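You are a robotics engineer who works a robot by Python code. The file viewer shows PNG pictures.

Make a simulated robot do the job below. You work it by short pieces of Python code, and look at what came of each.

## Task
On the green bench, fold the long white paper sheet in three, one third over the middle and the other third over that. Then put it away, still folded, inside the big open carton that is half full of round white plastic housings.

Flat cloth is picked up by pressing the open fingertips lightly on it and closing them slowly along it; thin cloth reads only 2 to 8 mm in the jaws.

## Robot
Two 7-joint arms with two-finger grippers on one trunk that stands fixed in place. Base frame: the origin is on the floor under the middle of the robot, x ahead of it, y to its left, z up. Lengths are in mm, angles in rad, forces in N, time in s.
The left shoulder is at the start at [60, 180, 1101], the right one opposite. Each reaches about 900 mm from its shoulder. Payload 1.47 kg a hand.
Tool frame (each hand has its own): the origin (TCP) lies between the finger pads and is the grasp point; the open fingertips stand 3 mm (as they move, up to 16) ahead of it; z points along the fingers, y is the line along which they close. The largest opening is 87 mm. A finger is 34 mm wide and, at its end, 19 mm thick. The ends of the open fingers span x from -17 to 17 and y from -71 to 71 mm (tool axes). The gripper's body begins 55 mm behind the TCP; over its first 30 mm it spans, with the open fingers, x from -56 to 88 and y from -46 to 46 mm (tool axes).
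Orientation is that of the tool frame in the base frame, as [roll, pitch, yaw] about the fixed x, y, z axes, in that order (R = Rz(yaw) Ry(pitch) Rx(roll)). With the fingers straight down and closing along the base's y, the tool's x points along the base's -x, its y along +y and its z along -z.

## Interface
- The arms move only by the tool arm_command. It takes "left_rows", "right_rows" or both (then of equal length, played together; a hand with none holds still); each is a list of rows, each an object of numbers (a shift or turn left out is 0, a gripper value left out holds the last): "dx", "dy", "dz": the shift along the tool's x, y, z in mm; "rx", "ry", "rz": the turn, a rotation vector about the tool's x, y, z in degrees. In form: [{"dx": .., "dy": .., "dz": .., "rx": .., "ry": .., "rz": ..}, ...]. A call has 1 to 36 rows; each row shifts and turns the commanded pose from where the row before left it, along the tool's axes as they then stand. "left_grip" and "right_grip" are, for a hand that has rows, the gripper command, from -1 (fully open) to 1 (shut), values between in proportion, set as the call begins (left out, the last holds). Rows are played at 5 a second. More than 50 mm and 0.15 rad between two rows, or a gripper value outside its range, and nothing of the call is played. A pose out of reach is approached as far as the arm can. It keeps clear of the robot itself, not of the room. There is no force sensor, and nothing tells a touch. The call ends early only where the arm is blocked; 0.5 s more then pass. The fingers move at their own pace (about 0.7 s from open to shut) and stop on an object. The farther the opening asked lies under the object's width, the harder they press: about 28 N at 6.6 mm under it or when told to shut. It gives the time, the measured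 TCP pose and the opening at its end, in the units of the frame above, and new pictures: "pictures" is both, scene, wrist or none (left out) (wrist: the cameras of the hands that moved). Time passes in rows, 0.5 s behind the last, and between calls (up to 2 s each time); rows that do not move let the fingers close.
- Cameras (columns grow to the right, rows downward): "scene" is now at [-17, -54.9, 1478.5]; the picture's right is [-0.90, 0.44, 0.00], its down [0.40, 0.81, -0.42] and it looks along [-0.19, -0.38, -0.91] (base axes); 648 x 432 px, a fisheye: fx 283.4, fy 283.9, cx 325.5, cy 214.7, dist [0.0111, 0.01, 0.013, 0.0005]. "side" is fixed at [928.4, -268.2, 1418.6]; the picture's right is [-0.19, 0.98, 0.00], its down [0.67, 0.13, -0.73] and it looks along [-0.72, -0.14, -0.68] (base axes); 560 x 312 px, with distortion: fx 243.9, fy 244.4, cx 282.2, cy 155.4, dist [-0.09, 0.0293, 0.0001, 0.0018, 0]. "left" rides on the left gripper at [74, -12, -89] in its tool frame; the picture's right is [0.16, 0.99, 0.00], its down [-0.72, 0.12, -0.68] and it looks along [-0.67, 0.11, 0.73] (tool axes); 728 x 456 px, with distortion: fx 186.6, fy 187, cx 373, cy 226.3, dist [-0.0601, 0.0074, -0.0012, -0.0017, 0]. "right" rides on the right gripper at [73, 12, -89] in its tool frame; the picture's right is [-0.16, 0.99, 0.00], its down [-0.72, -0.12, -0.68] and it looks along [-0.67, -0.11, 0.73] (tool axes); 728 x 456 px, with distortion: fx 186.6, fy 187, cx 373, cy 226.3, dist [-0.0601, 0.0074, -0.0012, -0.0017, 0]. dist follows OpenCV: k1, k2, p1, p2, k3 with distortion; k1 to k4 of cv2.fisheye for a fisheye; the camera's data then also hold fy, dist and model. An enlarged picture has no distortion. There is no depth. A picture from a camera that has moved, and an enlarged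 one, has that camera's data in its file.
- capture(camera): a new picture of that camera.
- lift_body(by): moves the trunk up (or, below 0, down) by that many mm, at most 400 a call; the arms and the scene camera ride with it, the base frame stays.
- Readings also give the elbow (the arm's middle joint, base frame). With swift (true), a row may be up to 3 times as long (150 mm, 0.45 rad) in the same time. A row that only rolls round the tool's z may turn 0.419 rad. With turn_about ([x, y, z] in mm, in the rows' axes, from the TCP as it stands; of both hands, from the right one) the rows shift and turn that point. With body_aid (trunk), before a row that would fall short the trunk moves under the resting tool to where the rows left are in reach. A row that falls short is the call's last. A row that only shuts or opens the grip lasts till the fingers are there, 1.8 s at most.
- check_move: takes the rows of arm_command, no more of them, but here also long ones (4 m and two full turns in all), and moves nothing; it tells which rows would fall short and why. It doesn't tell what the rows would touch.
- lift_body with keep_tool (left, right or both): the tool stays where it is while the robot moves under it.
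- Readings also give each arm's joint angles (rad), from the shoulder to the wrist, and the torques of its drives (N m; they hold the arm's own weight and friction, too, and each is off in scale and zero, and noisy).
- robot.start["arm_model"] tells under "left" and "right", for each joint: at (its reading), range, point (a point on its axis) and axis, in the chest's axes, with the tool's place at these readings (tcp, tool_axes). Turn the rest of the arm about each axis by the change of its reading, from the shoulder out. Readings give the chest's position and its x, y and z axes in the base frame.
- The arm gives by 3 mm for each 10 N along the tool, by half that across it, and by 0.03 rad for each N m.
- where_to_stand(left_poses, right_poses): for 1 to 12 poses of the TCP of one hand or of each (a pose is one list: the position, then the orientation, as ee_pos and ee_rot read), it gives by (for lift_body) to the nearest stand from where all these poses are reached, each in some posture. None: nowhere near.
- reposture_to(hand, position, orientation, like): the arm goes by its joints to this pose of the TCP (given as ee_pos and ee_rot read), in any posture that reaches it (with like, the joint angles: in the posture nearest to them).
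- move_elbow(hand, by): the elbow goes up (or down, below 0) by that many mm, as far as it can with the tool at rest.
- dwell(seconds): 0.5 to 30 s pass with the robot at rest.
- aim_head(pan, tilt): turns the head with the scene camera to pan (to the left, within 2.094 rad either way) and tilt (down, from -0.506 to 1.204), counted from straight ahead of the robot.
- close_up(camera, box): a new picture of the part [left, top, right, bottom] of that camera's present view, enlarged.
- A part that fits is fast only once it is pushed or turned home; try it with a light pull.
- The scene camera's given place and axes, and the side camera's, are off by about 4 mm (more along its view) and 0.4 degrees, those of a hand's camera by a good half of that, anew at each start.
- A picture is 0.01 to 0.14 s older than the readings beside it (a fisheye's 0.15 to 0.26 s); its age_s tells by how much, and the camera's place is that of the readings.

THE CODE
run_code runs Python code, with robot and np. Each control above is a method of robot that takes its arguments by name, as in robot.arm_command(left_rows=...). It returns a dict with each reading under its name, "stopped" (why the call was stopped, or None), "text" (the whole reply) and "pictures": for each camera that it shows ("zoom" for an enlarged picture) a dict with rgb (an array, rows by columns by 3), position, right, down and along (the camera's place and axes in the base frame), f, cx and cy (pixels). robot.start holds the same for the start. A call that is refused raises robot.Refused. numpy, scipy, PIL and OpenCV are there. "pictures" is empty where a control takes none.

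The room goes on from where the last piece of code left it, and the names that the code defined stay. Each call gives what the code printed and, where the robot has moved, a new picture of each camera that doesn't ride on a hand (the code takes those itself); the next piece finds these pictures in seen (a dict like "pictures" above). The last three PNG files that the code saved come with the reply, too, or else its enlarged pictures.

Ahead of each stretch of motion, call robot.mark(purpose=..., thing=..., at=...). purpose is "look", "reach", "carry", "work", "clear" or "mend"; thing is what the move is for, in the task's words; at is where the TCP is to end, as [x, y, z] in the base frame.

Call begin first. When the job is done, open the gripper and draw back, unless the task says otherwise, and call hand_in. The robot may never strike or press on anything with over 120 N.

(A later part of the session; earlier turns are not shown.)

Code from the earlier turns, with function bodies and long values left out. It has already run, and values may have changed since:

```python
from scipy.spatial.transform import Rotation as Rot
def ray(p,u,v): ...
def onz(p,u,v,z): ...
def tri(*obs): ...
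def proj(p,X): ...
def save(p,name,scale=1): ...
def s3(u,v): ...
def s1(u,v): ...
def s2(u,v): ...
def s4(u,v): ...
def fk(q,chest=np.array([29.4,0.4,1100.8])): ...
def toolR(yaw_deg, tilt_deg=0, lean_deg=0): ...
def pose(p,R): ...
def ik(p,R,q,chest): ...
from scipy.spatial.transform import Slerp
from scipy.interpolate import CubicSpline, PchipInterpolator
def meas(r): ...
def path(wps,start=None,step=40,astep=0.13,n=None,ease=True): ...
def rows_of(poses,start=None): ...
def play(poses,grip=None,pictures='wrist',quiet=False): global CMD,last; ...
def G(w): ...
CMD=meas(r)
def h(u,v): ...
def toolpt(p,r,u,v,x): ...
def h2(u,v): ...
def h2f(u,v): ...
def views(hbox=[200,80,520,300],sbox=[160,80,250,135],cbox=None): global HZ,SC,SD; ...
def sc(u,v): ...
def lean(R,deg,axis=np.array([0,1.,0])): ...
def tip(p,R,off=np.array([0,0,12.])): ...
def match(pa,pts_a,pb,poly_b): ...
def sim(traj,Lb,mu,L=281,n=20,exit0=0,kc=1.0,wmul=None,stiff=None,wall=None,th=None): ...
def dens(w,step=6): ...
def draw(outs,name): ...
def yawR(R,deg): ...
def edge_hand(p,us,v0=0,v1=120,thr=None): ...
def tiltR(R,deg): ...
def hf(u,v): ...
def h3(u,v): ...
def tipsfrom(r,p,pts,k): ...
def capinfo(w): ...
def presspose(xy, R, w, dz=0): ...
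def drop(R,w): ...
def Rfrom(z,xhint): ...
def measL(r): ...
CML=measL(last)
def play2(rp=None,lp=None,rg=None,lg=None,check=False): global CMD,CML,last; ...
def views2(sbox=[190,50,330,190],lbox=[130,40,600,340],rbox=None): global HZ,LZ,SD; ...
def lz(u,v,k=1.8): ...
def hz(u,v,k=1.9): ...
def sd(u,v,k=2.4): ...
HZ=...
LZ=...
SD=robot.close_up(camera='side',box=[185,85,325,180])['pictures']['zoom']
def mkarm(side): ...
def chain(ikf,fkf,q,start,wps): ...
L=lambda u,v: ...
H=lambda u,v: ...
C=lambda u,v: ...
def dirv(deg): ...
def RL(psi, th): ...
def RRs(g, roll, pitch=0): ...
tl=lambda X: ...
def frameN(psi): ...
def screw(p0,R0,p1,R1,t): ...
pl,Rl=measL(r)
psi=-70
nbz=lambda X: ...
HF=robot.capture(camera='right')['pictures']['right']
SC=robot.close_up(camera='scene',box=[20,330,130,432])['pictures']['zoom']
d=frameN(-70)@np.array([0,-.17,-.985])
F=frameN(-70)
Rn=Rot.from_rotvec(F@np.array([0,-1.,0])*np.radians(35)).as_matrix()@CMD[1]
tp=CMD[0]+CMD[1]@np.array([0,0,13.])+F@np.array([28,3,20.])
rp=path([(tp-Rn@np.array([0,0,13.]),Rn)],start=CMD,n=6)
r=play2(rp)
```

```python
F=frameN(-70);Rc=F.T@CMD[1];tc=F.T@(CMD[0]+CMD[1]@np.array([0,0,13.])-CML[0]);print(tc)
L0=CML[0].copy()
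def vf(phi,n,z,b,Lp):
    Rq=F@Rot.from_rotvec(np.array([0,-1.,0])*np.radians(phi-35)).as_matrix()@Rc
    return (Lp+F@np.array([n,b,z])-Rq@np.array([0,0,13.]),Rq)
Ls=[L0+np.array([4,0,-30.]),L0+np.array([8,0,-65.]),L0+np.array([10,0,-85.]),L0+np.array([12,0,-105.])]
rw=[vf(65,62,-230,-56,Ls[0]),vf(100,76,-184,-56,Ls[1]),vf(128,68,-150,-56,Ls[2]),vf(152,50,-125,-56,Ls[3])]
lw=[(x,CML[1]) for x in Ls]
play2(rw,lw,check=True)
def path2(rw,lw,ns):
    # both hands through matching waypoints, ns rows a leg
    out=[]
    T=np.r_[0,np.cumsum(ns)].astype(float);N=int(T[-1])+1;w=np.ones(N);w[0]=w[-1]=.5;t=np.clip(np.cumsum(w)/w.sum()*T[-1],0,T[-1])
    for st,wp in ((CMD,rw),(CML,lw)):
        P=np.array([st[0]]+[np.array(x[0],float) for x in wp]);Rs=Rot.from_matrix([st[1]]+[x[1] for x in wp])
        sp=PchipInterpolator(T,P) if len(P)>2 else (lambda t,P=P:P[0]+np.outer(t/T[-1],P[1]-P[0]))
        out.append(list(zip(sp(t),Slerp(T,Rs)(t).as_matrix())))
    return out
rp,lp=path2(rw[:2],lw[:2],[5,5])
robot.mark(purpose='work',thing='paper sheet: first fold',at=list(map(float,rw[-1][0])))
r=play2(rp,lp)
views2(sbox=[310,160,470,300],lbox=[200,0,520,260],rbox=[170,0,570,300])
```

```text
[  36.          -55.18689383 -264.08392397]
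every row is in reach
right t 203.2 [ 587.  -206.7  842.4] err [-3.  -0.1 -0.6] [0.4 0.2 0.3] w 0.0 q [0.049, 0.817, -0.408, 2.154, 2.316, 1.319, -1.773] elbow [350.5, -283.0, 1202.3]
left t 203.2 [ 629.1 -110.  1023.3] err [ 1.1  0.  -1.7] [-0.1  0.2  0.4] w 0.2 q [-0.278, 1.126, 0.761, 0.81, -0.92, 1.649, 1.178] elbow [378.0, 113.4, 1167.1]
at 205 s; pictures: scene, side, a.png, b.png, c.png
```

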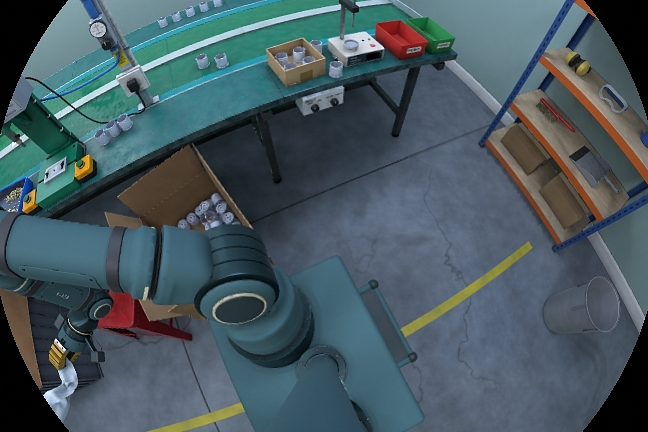

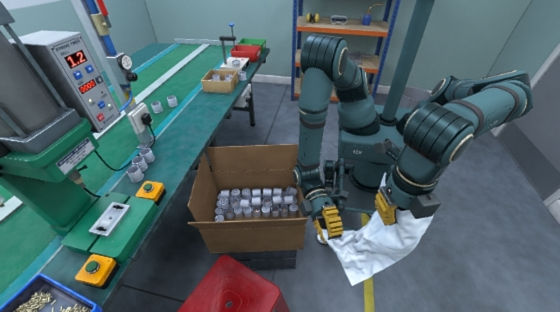

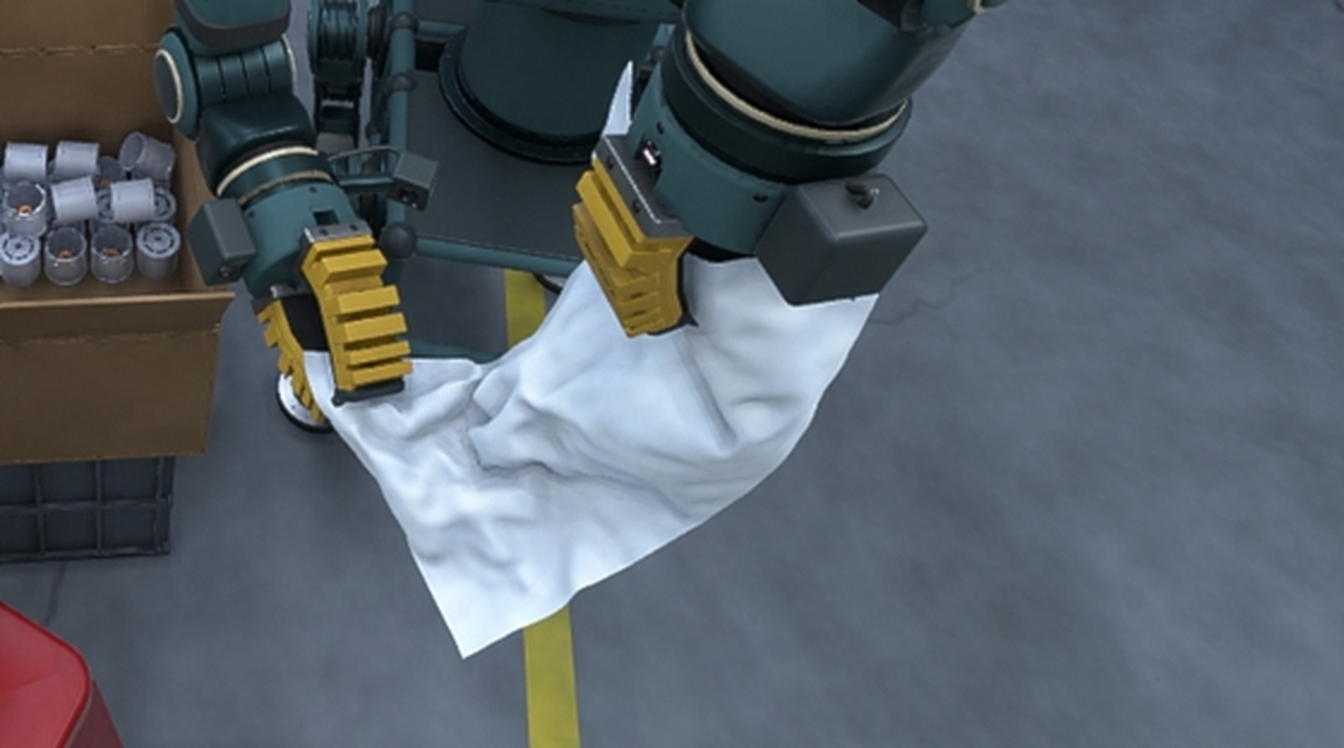

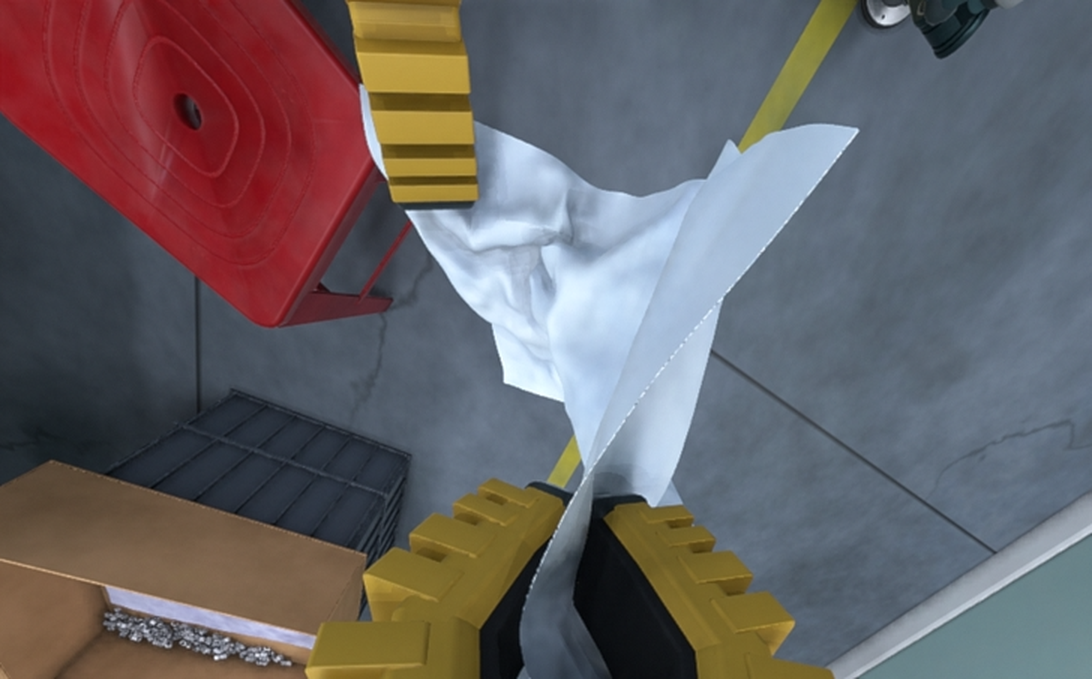

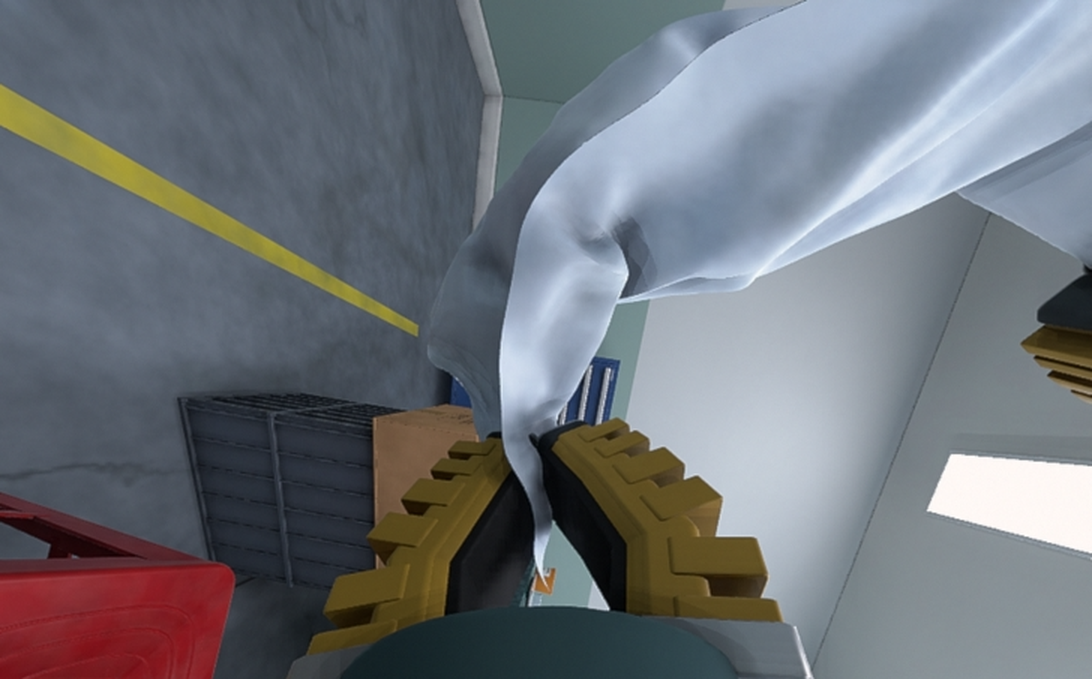

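```python
p,R=meas(r);pl,Rl=measL(r);psi=-70
nbz=lambda X:np.array([(X-pl)@dirv(psi),(X-pl)@dirv(psi-90),X[2]-pl[2]]).round()
for nm,obs in [('NF',[sd(464,658),L(504,382)]),('d',[sd(410,548),L(492,323)]),('kink',[sd(572,597),H(430,355)]),('buckle',[L(560,235),H(625,235)]),('buckle2',[L(560,235),sd(478,385)]),('A2',[sd(630,62),L(858,128)])]:
    X,e=tri(*obs);print(nm,X,e,'nbz',nbz(X),'H',(proj(HZ,X)*1.5).round(),'sd',(proj(SD,X)*2.4).round(),'L',(proj(LZ,X)*1.5).round())
eH=np.array([(503,430),(500,350),(515,250),(540,190),(585,140),(640,105),(700,55),(780,10)])/1.5
eL=np.array([(478,122),(510,135),(550,155),(590,185),(640,197),(700,180),(728,141),(740,150),(790,128),(858,128)])/1.5
for X,e in match(HZ,eH,LZ,eL): print('back',e,nbz(X))
eS=np.array([(464,658),(530,627),(572,597),(640,555),(700,525),(750,490),(790,450),(820,405),(850,350),(878,296)])/2.4
eH2=np.array([(475,420),(460,380),(430,355),(440,290),(470,235),(520,150),(565,100),(620,60),(670,25),(780,5)])/1.5
for X,e in match(SD,eS,HZ,eH2): print('front',e,nbz(X))
HF=robot.capture(camera='right')['pictures']['right'];save(HF,'e.png',1.8)
```

```text
NF [ 683.2 -138.8  766.1] [4.6, 4.6] nbz [  46.  -41. -257.] H [[438. 313.]] sd [[455. 654.]] L [[509. 387.]]
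d [ 645.4 -164.2  787.9] [0.1, 0.1] nbz [  57.    3. -235.] H [[449. 360.]] sd [[410. 548.]] L [[492. 323.]]
kink [ 657.  -125.4  784.9] [38.5, 38.5] nbz [  24.  -21. -238.] H [[460. 269.]] sd [[489. 589.]] L [[539. 371.]]
buckle [ 579.3 -142.3  852.5] [4.9, 4.9] nbz [  13.   58. -171.] H [[621. 260.]] sd [[477. 371.]] L [[571. 237.]]
buckle2 [ 582.5 -143.9  846.9] [3.1, 3.1] nbz [  16.   55. -176.] H [[597. 269.]] sd [[472. 382.]] L [[564. 241.]]
A2 [ 545.9 -122.2 1048.7] [2.5, 2.5] nbz [-17.  82.  25.] H [[2326.  177.]] sd [[624.  62.]] L [[875. 146.]]
back [0.1, 0.1] [  50.   87. -192.]
back [0.0, 0.0] [  32.   84. -194.]
back [0.1, 0.1] [  14.   79. -193.]
back [0.0, 0.0] [   4.   76. -189.]
back [0.1, 0.1] [  -3.   76. -181.]
back [0.1, 0.1] [  -9.   76. -173.]
back [0.0, 0.0] [ -15.   76. -165.]
back [0.0, 0.0] [ -19.   79. -155.]
front [0.1, 0.1] [  41.  -43. -258.]
front [0.2, 0.2] [  11.  -40. -240.]
front [0.2, 0.2] [  -9.  -35. -224.]
front [0.1, 0.1] [ -37.  -32. -195.]
front [0.2, 0.2] [ -55.  -34. -165.]
front [2.3, 2.3] [ -63.  -36. -131.]
front [14.5, 14.5] [ -72.  -32. -124.]
front [26.1, 26.1] [ -79.  -26. -116.]
front [39.4, 39.4] [ -86.  -17. -107.]
front [52.2, 52.2] [-91. -10. -98.]
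at 207 s; pictures: e.png
```

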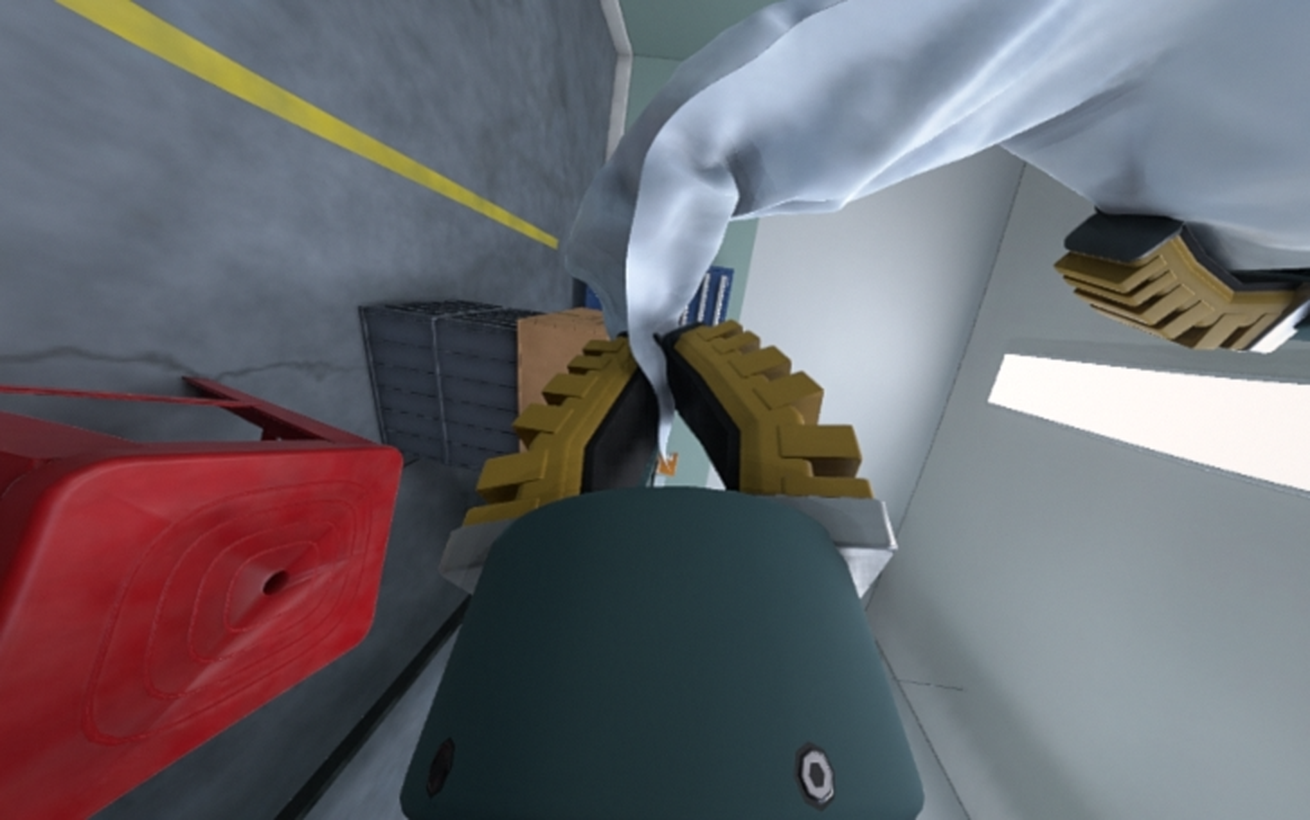

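```python
robot.mark(purpose='clear',thing='corner of the paper sheet',at=list(map(float,CMD[0]-CMD[1][:,2]*70)))
r=play2([CMD]*3+path([(CMD[0]-CMD[1][:,2]*70+np.array([0,-10,-15.]),CMD[1])],start=CMD,n=4),rg=-1)
views2(sbox=[310,160,470,300],lbox=[200,0,520,260],rbox=[170,0,570,300])
```

```text
right t 209.7 [ 524.9 -249.9  837.9] err [-3.9 -1.1 -0.9] [0.1 0.4 0.1] w 86.7 q [0.133, 0.777, -0.504, 2.274, 2.175, 1.447, -1.813] elbow [331.1, -312.9, 1203.6]
left t 209.7 [ 627.9 -110.5 1022.7] err [-0.1 -0.5 -2.3] [-0.2  0.2  0.4] w 0.2 q [-0.278, 1.124, 0.761, 0.813, -0.92, 1.648, 1.18] elbow [381.3, 114.2, 1170.9]
at 211 s; pictures: scene, side, a.png, b.png, c.png
```

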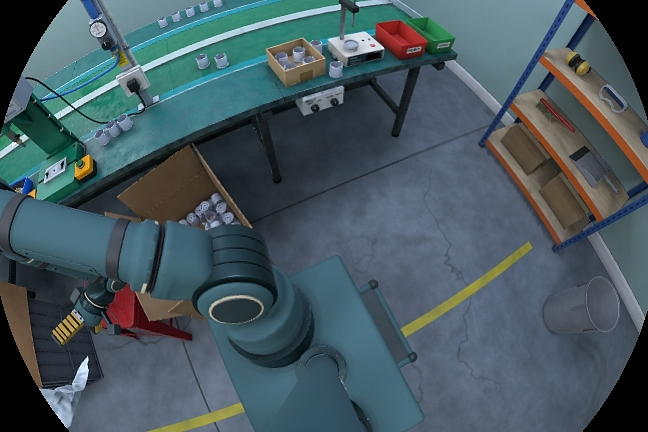

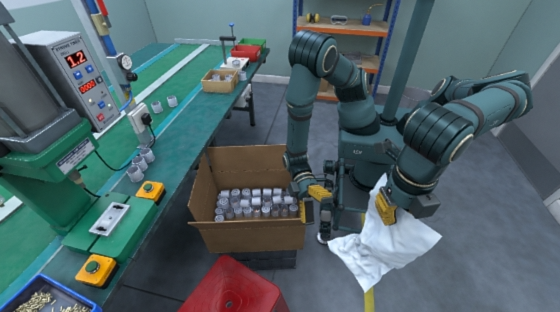

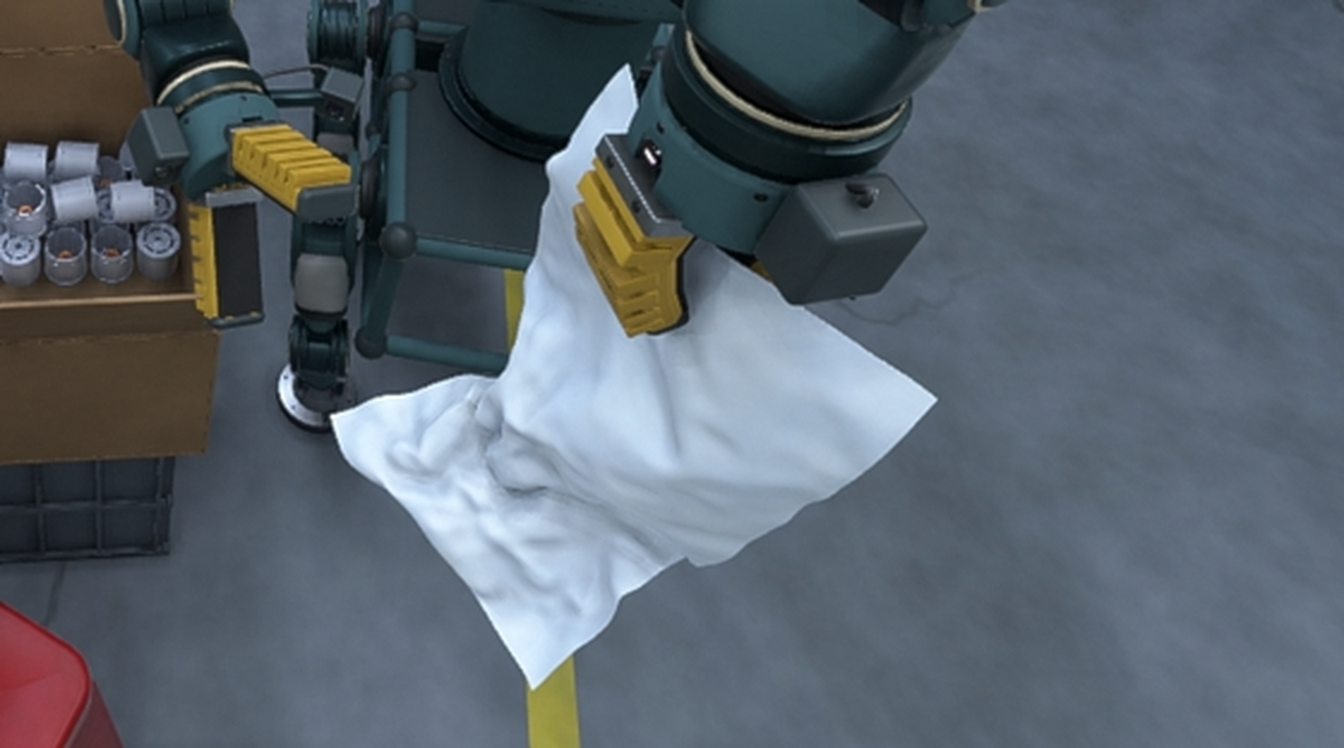

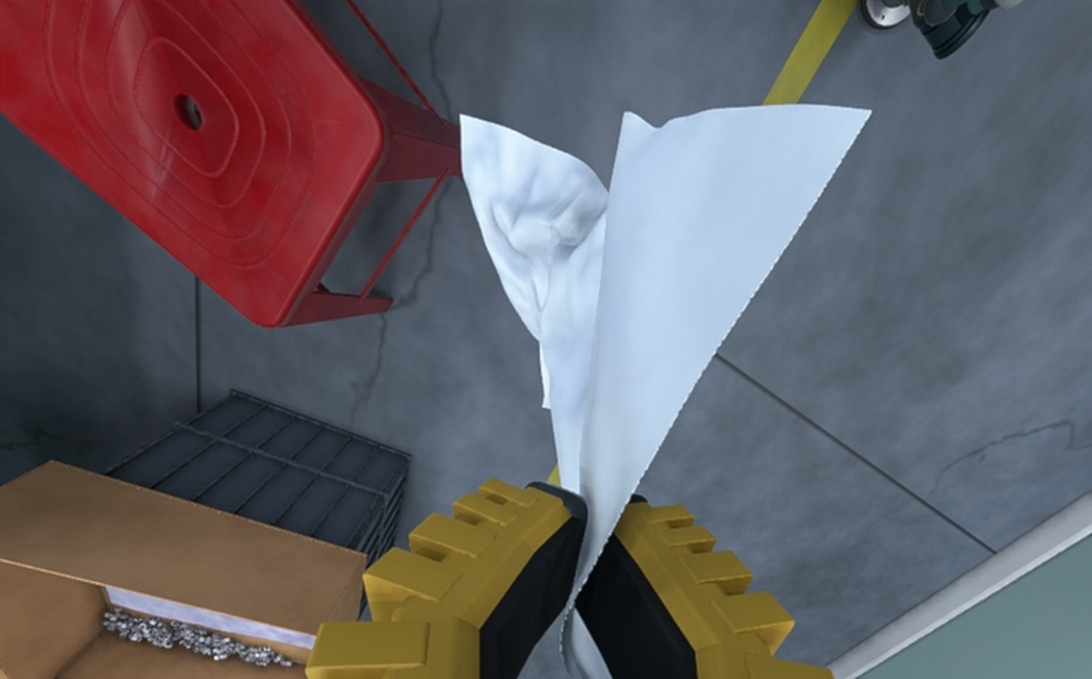

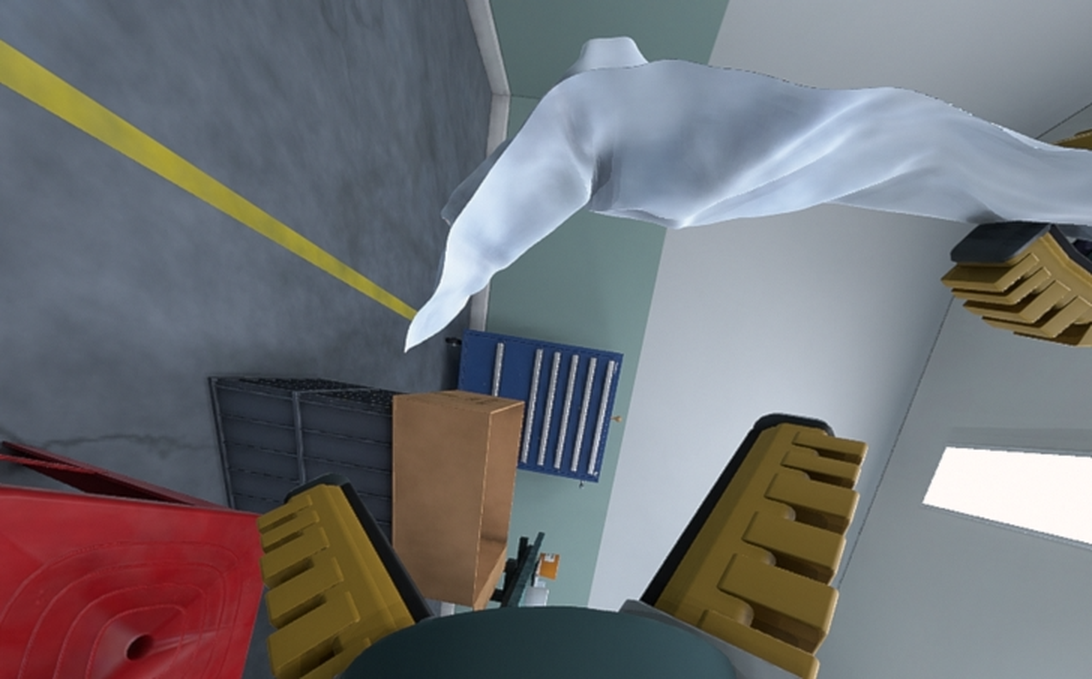

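```python
p,R=meas(r);pl,Rl=measL(r);psi=-70
Q={}
for nm,obs in [('NB',[sd(331,415),L(460,114),H(405,352)]),('NF',[sd(533,689),L(542,407)]),('NF3',[sd(533,689),L(542,407),H(443,215)]),('kinkF',[sd(688,558),H(590,42)]),('A2',[sd(627,64),L(871,111)])]:
    X,e=tri(*obs);Q[nm]=X;print(nm,X,e,'nbz',nbz(X),'H',(proj(HZ,X)*1.5).round(),'sd',(proj(SD,X)*2.4).round(),'L',(proj(LZ,X)*1.5).round())
eS=np.array([(331,415),(345,460),(385,490),(430,540),(480,600),(533,689)])/2.4
eL=np.array([(460,114),(462,170),(475,220),(500,280),(540,340),(542,407)])/1.5
for X,e in match(SD,eS,LZ,eL): print('end',e,nbz(X))
eH=np.array([(405,352),(415,318),(437,285),(450,230),(500,155),(545,95),(580,72),(670,60),(780,80),(890,88),(1000,128)])/1.5
eS=np.array([(331,415),(370,398),(410,392),(465,373),(500,376),(520,330),(530,260),(550,200),(548,160),(627,64)])/2.4
for X,e in match(SD,eS,HZ,eH): print('back',e,nbz(X))
print(np.linalg.norm(Q['NB']-Q['NF']))
```

```text
NB [ 570.1 -210.   771.4] [4.8, 5.7, 1.2] nbz [  74.   88. -251.] H [[407. 355.]] sd [[323. 410.]] L [[469. 125.]]
NF [ 688.3 -105.1  757.9] [5.1, 5.1] nbz [  16.  -59. -265.] H [[482. 208.]] sd [[522. 685.]] L [[547. 412.]]
NF3 [ 688.5 -105.2  738.4] [11.3, 5.8, 8.3] nbz [  16.  -59. -284.] H [[452. 205.]] sd [[513. 699.]] L [[548. 403.]]
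kinkF [643.4 -45.  819.4] [5.9, 5.9] nbz [ -56.  -37. -203.] H [[598.  26.]] sd [[677. 565.]] L [[652. 431.]]
A2 [ 543.4 -121.5 1045. ] [1.9, 1.9] nbz [-19.  83.  22.] H [[1498.  114.]] sd [[622.  64.]] L [[884. 124.]]
end [0.0, 0.0] [  75.   77. -235.]
end [0.0, 0.0] [  72.   56. -246.]
end [0.1, 0.1] [  58.   34. -238.]
end [0.1, 0.1] [  41.    9. -249.]
end [0.1, 0.1] [  24.  -21. -256.]
end [5.1, 5.1] [  16.  -59. -265.]
back [0.1, 0.1] [  70.   85. -252.]
back [0.0, 0.0] [  49.   85. -239.]
back [0.1, 0.1] [  29.   82. -232.]
back [0.0, 0.0] [   3.   78. -212.]
back [0.1, 0.1] [ -10.   68. -201.]
back [0.1, 0.1] [ -15.   73. -166.]
back [0.0, 0.0] [ -12.   82. -116.]
back [5.0, 5.0] [-11.  83. -76.]
back [13.4, 13.4] [-12.  97. -76.]
back [40.8, 40.8] [-28.  87. -40.]
158.6111597587004
at 211 s; pictures: none, as the robot has not moved
```

```python
lw=[(np.array([570,-135,1055.]),RL(-92,72)),(np.array([480,-175,1095.]),RL(-130,42))]
rw=[(np.array([465,-325,835.]),RRs(50,0,-4)),(np.array([372,-345,828.]),RRs(68,0,-14))]
rp,lp=path2(rw,lw,[6,7])
if play2(rp,lp,check=True):
    robot.mark(purpose='reach',thing='middle of the free end of the paper sheet',at=[372,-345,828])
    r=play2(rp,lp)
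    views2(sbox=[270,120,410,230],lbox=[280,0,728,330],rbox=[200,20,560,330])
    SC=robot.close_up(camera='scene',box=[20,250,160,380])['pictures']['zoom']
```

```text
every row is in reach
right t 216.8 [ 370.8 -345.2  826.8] err [-1.2 -0.2 -1.2] [ 0.1  0.1 -0.1] w 86.7 q [0.92, 0.866, -0.127, 1.901, 0.979, 1.787, -1.443] elbow [240.8, -476.5, 1112.0]
left t 216.8 [ 479.6 -177.5 1094.8] err [-0.4 -2.5 -0.2] [-0.  -0.1  0.3] w 0.2 q [0.059, 1.18, 1.363, 1.26, -0.536, 1.433, 0.483] elbow [401.4, 207.4, 1129.0]
at 219 s; pictures: scene, side, a.png, b.png, c.png
```

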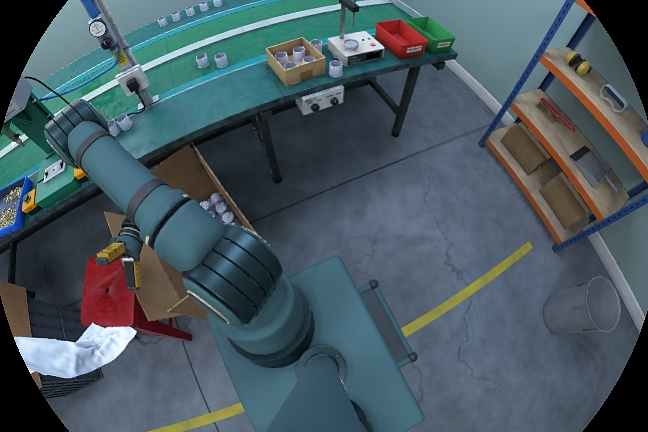

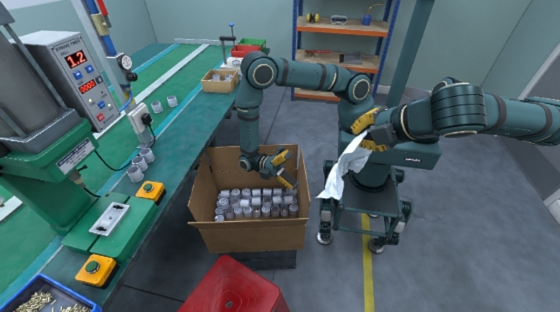

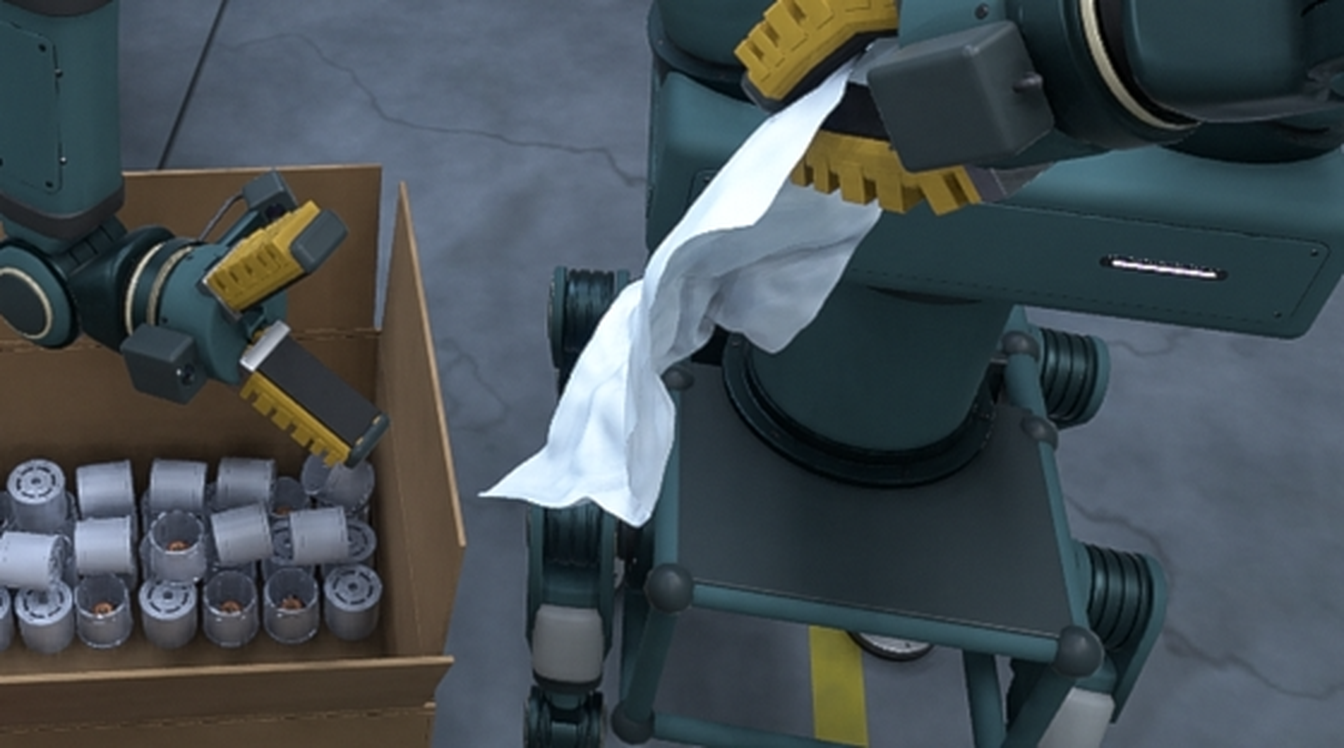

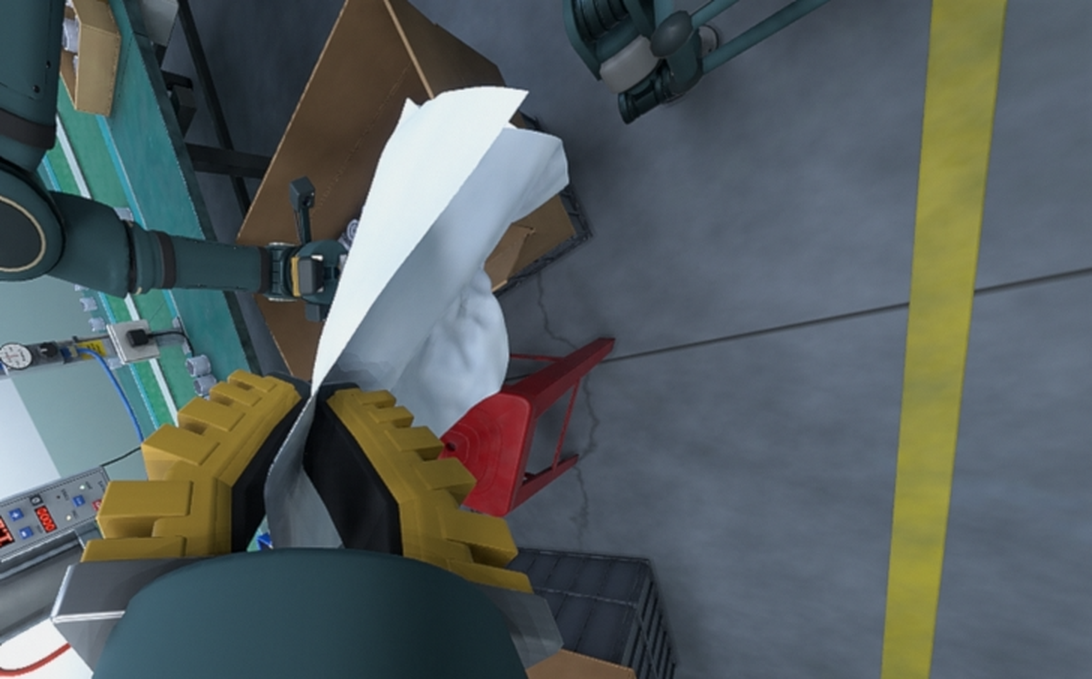

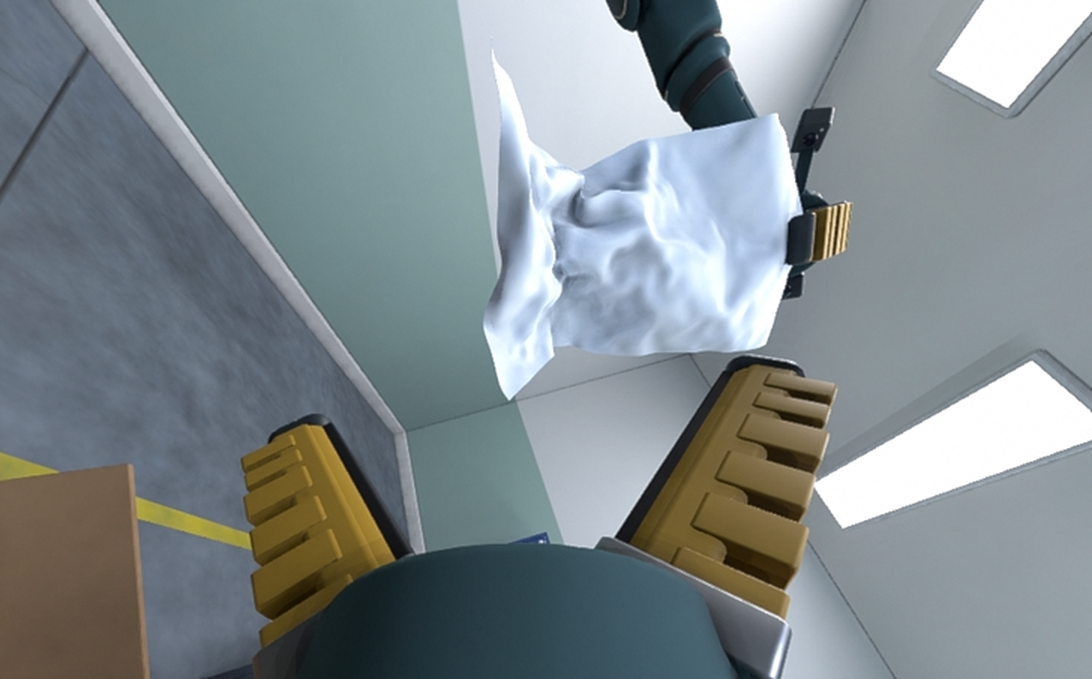

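```python
save(SC,'d.png',1.5)
p,R=meas(r);pl,Rl=measL(r);psi=-130
tl=lambda X:((np.array(X)-p)@R).round()
for nm,obs in [('NF',[sd(479,495),H(509,399)]),('kinkF',[sd(640,527),H(553,352)])]:
    X,e=tri(*obs);Q[nm]=X;print(nm,X,e,'tool',tl(X),'C',(proj(SC,X)*1.5).round())
eH=np.array([(509,399),(484,325),(497,260),(498,150),(492,40)])/1.5
eS=np.array([(479,495),(545,447),(570,380),(600,325),(640,280),(680,230)])/2.4
for X,e in match(HZ,eH,SD,eS): print('end',X,e,tl(X),(proj(SC,X)*1.5).round())
```

```text
NF [ 460.  -266.   835.4] [0.9, 0.9] tool [-53. -17. 106.] C [[515. 180.]]
kinkF [ 505.7 -200.6  886.5] [1.4, 1.4] tool [-70.  13. 194.] C [[397. 289.]]
end [ 460.  -266.   835.4] [0.9, 0.9] [-53. -17. 106.] [[515. 180.]]
end [ 423.6 -239.1  831.6] [0.1, 0.1] [ -9. -24. 116.] [[560. 189.]]
end [ 393.  -230.3  845.6] [0.1, 0.1] [ 23. -10. 116.] [[582. 183.]]
end [ 354.3 -215.2  854.9] [0.1, 0.1] [ 64.  -1. 118.] [[618. 180.]]
end [ 326.6 -198.8  860.4] [0.1, 0.1] [ 96.   4. 124.] [[647. 183.]]
at 219 s; pictures: d.png
```

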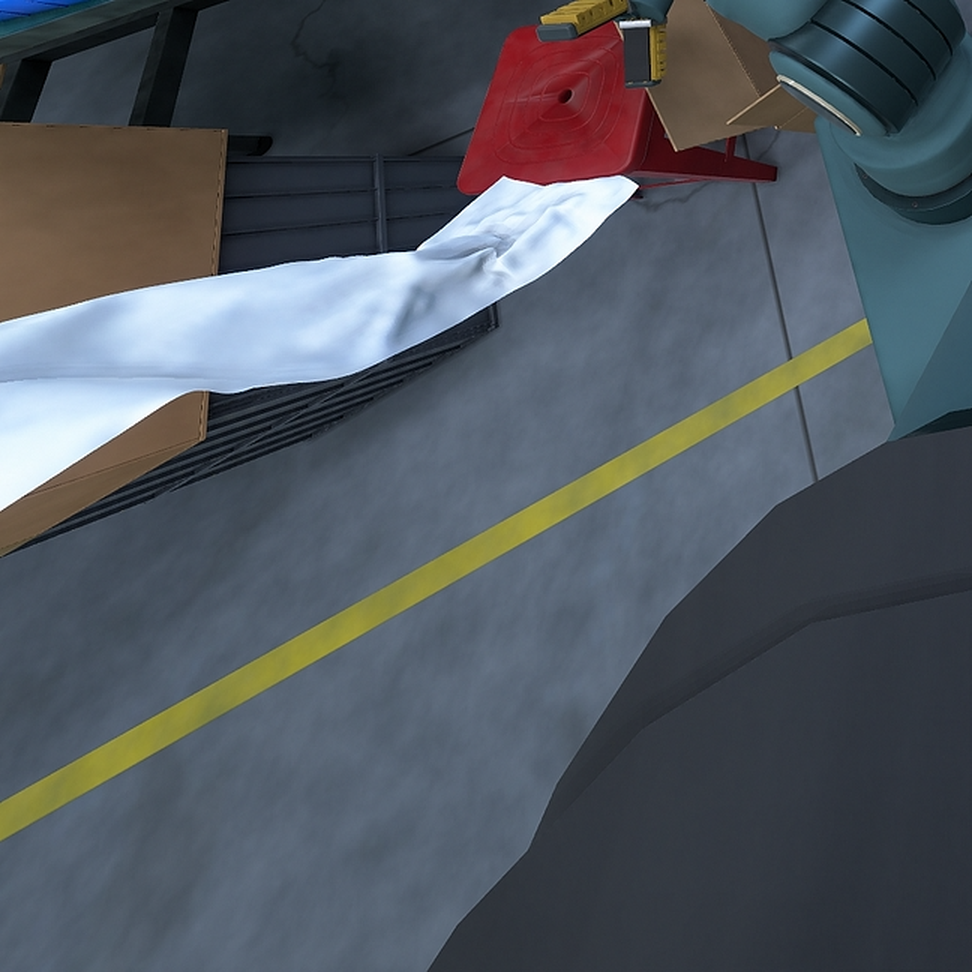

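```python
ex=np.array([149,21,16.]);ex/=np.linalg.norm(ex);ez=np.array([0,.16,1.]);ez-=ex*(ez@ex);ez/=np.linalg.norm(ez)
Rt=np.stack([ex,np.cross(ez,ex),ez],1);RGn=R@Rt
Et=np.array([22,-10,116.]);tipt=Et+50*ez+np.array([0,6,0]);PG=p+R@tipt-RGn@np.array([0,0,13.])
rp=path([(PG-RGn[:,2]*65-RGn[:,1]*4,RGn),(PG,RGn)],start=CMD,n=8)
print(PG,RGn.round(2))
if play2(rp,check=True):
    robot.mark(purpose='reach',thing='middle of the free end of the paper sheet',at=list(map(float,PG)))
    r=play2(rp,rg=G(52))
    views2(sbox=[290,140,380,225],lbox=[340,20,640,280],rbox=[220,40,520,300])
    SC=robot.close_up(camera='scene',box=[50,280,160,380])['pictures']['zoom'];save(SC,'d.png',1.5)
```

```text
[ 410.25750678 -202.03838511  864.95566554] [[-0.89 -0.03  0.46]
 [ 0.43 -0.41  0.8 ]
 [ 0.16  0.91  0.38]]
every row is in reach
right t 223.5 [ 407.2 -200.6  866. ] err [-3.1  1.4  1. ] [0.  0.3 0.3] w 53.2 q [0.784, 0.881, 0.051, 2.234, 1.302, 1.616, -1.527] elbow [276.1, -452.0, 1114.8]
left t 223.5 [ 479.9 -177.5 1094.5] err [-0.1 -2.5 -0.5] [-0.  -0.1  0.3] w 0.2 q [0.059, 1.18, 1.363, 1.258, -0.534, 1.433, 0.483] elbow [401.4, 207.4, 1129.0]
at 226 s; pictures: scene, side, b.png, c.png, d.png
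```

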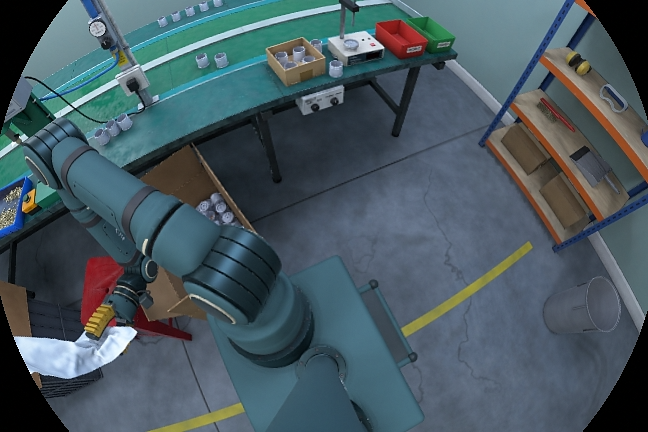

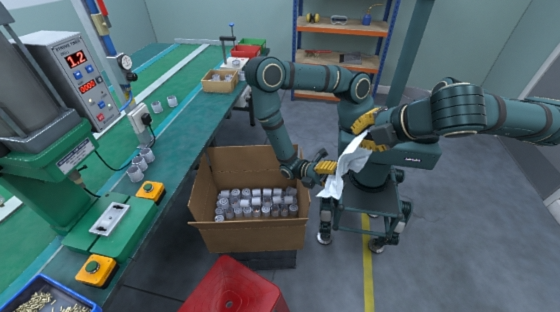

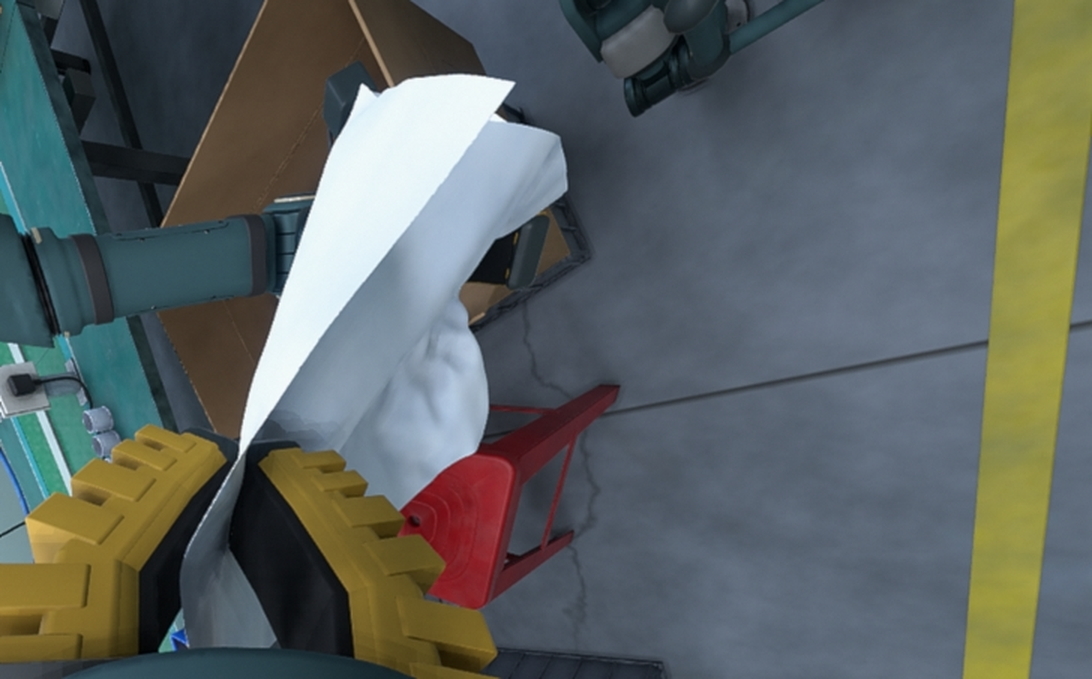

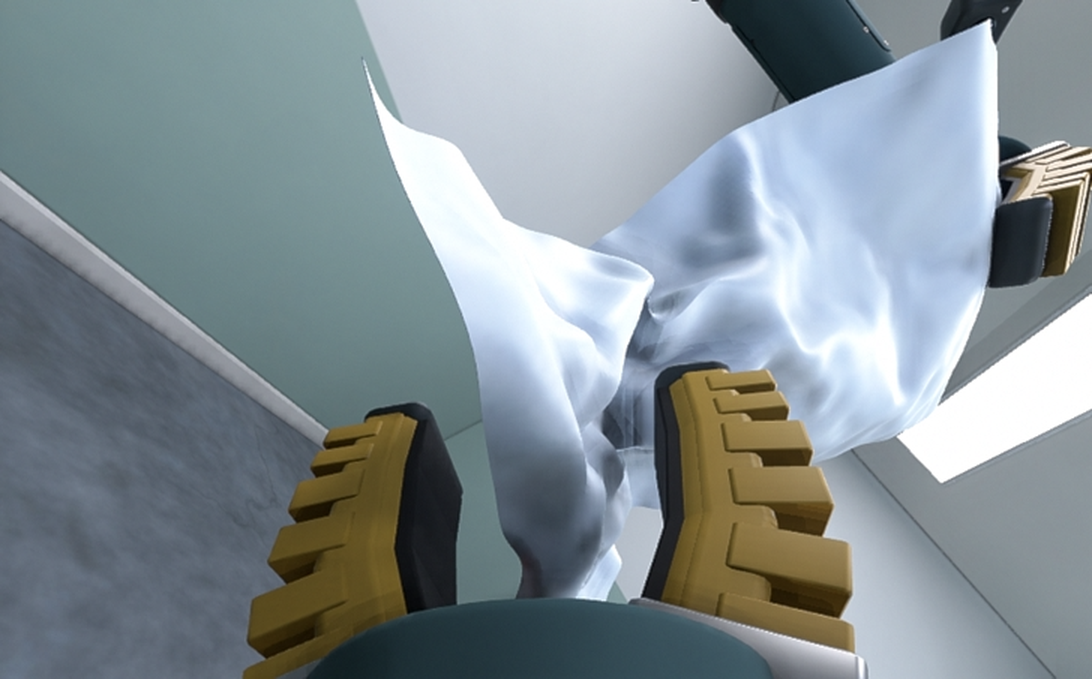

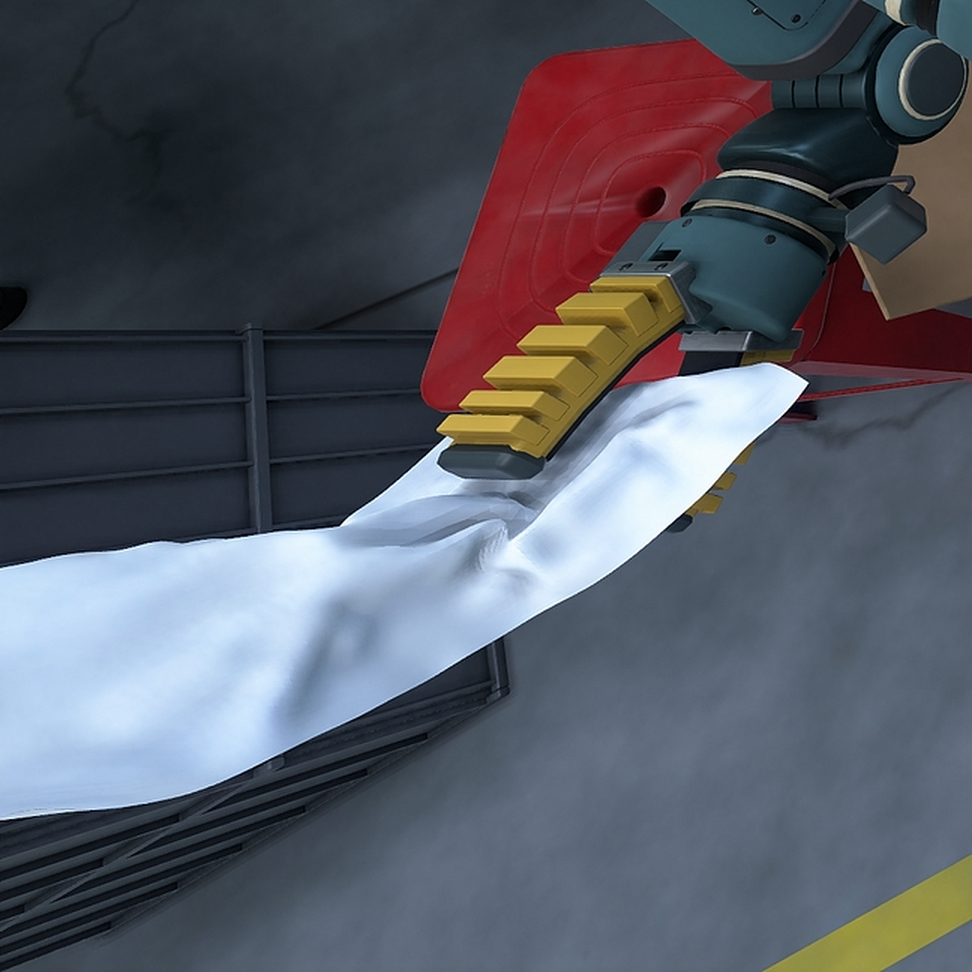

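```python
def both(Lp,psi,th,a,h,phi,side=0,yaw=0):
    Rl=RL(psi,th);zl=Rl[:,2];up=-Rl[:,1];b=Rl[:,0];Lp=np.array(Lp,float)
    tp=Lp+zl*(13+a)+up*h+b*side;f=np.radians(phi);zr=-(zl*np.cos(f)+up*np.sin(f))
    Rr=Rfrom(zr,b);Rr=Rot.from_rotvec(up*np.radians(yaw)).as_matrix()@Rr
    return (tp-Rr[:,2]*13,Rr),(Lp,Rl)
d=CMD[0]+CMD[1][:,2]*13-CML[0]-CML[1][:,2]*13;print('now a,h,side',d@CML[1][:,2],-d@CML[1][:,1],d@CML[1][:,0])
W=[both((465,-200,1075),-124,50,200,-25,50,12),both((410,-330,1020),-112,38,168,52,98),both((310,-520,925),-99,18,130,48,135),both((222,-660,850),-90,8,128,47,137)]
rw=[w[0] for w in W];lw=[w[1] for w in W]
for a,b in W: print(a[0].round(),a[1][:,2].round(2),b[0].round())
play2(rw,lw,check=True)
Wf=both((215,-667,772),-90,5,122,14,135);print(Wf[0][0],Wf[0][1][:,2])
play2(rw+[Wf[0]],lw+[Wf[1]],check=True)
```

```text
now a,h,side 177.5570636159742 -131.41505594978398 38.15624540853339
[ 382. -302.  896.] [0.56 0.83 0.  ] [ 465. -200. 1075.]
[ 342. -498.  961.] [ 0.19  0.46 -0.87] [ 410. -330. 1020.]
[ 287. -663.  938.] [-0.07 -0.45 -0.89] [ 310. -520.  925.]
[ 222. -798.  887.] [ 0.   -0.63 -0.78] [ 222. -660.  850.]
every row is in reach
[ 215.         -794.35022571  784.13927826] [ 3.55857373e-17 -6.42787610e-01 -7.66044443e-01]
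left hand would fall short: row 5 (row 5: the arm would meet the other arm; short by 33.0 mm and 0.017 rad; no clear posture reaches the last pose from here; with body_aid the robot looks for a place from which the rows are in reach)
at 228 s; pictures: scene, side
```

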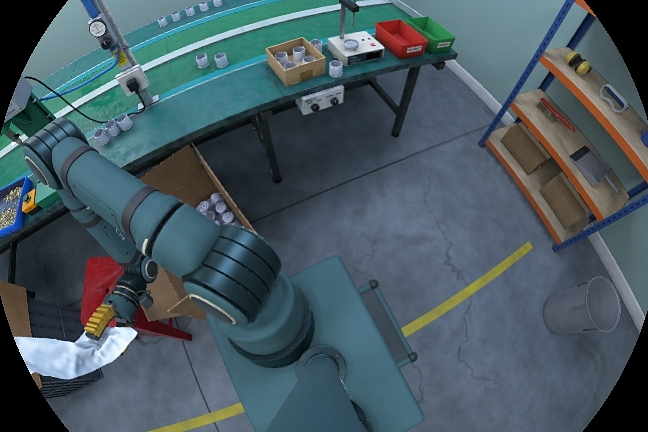

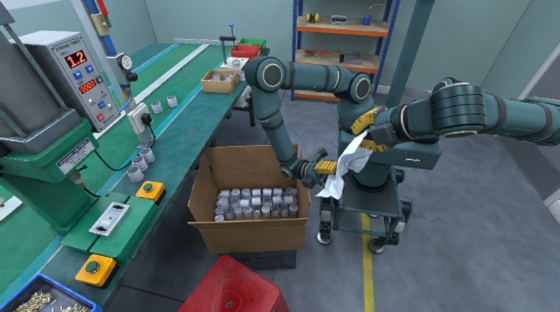

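```python
def chk(rw_,lw_):
    kw=dict(right_rows=rows_of(rw_,CMD),left_rows=rows_of(lw_,CML));return robot.check_move(**kw)['text'][:150]
for Lp,psi,th,a,h,phi in [((215,-667,772),-90,5,122,150,120),((235,-667,772),-90,10,122,150,120),((235,-660,775),-92,12,122,150,120),((250,-655,775),-92,12,122,150,120),((235,-660,775),-92,12,122,24,135),((235,-660,775),-92,12,122,24,125),((235,-660,775),-92,12,122,24,115)]:
    Wf=both(Lp,psi,th,a,h,phi);print(Lp,psi,th,a,h,phi,Wf[0][0].round(),chk(rw+[Wf[0]],lw+[Wf[1]]))
```

```text
(215, -667, 772) -90 5 122 150 120 [ 215. -809.  921.] left hand would fall short: row 5 (row 5: the arm would meet the other arm; short by 43.0 mm and 0.035 rad; no clear posture reaches the last pose fro
(235, -667, 772) -90 10 122 150 120 [ 235. -822.  908.] left hand would fall short: row 5 (row 5: the arm would meet the other arm; short by 40.0 mm and 0.017 rad; no clear posture reaches the last pose fro
(235, -660, 775) -92 12 122 150 120 [ 229. -819.  906.] left hand would fall short: row 5 (row 5: the arm would meet the other arm; short by 20.0 mm and 0.017 rad; no clear posture reaches the last pose fro
(250, -655, 775) -92 12 122 150 120 [ 244. -814.  906.] left hand would fall short: row 5 (row 5: the arm would meet the other arm; short by 13.0 mm and 0.017 rad; no clear posture reaches the last pose fro
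(235, -660, 775) -92 12 122 24 135 [ 230. -790.  781.] left hand would fall short: row 5 (row 5: the arm would meet the other arm; short by 24.0 mm and 0.017 rad; no clear posture reaches the last pose fro
(235, -660, 775) -92 12 122 24 125 [ 230. -792.  782.] left hand would fall short: row 5 (row 5: the arm would meet the other arm; short by 22.0 mm and 0.017 rad; no clear posture reaches the last pose fro
(235, -660, 775) -92 12 122 24 115 [ 230. -794.  783.] left hand would fall short: row 5 (row 5: the arm would meet the other arm; short by 19.0 mm and 0.017 rad; no clear posture reaches the last pose fro
at 231 s; pictures: scene, side
```

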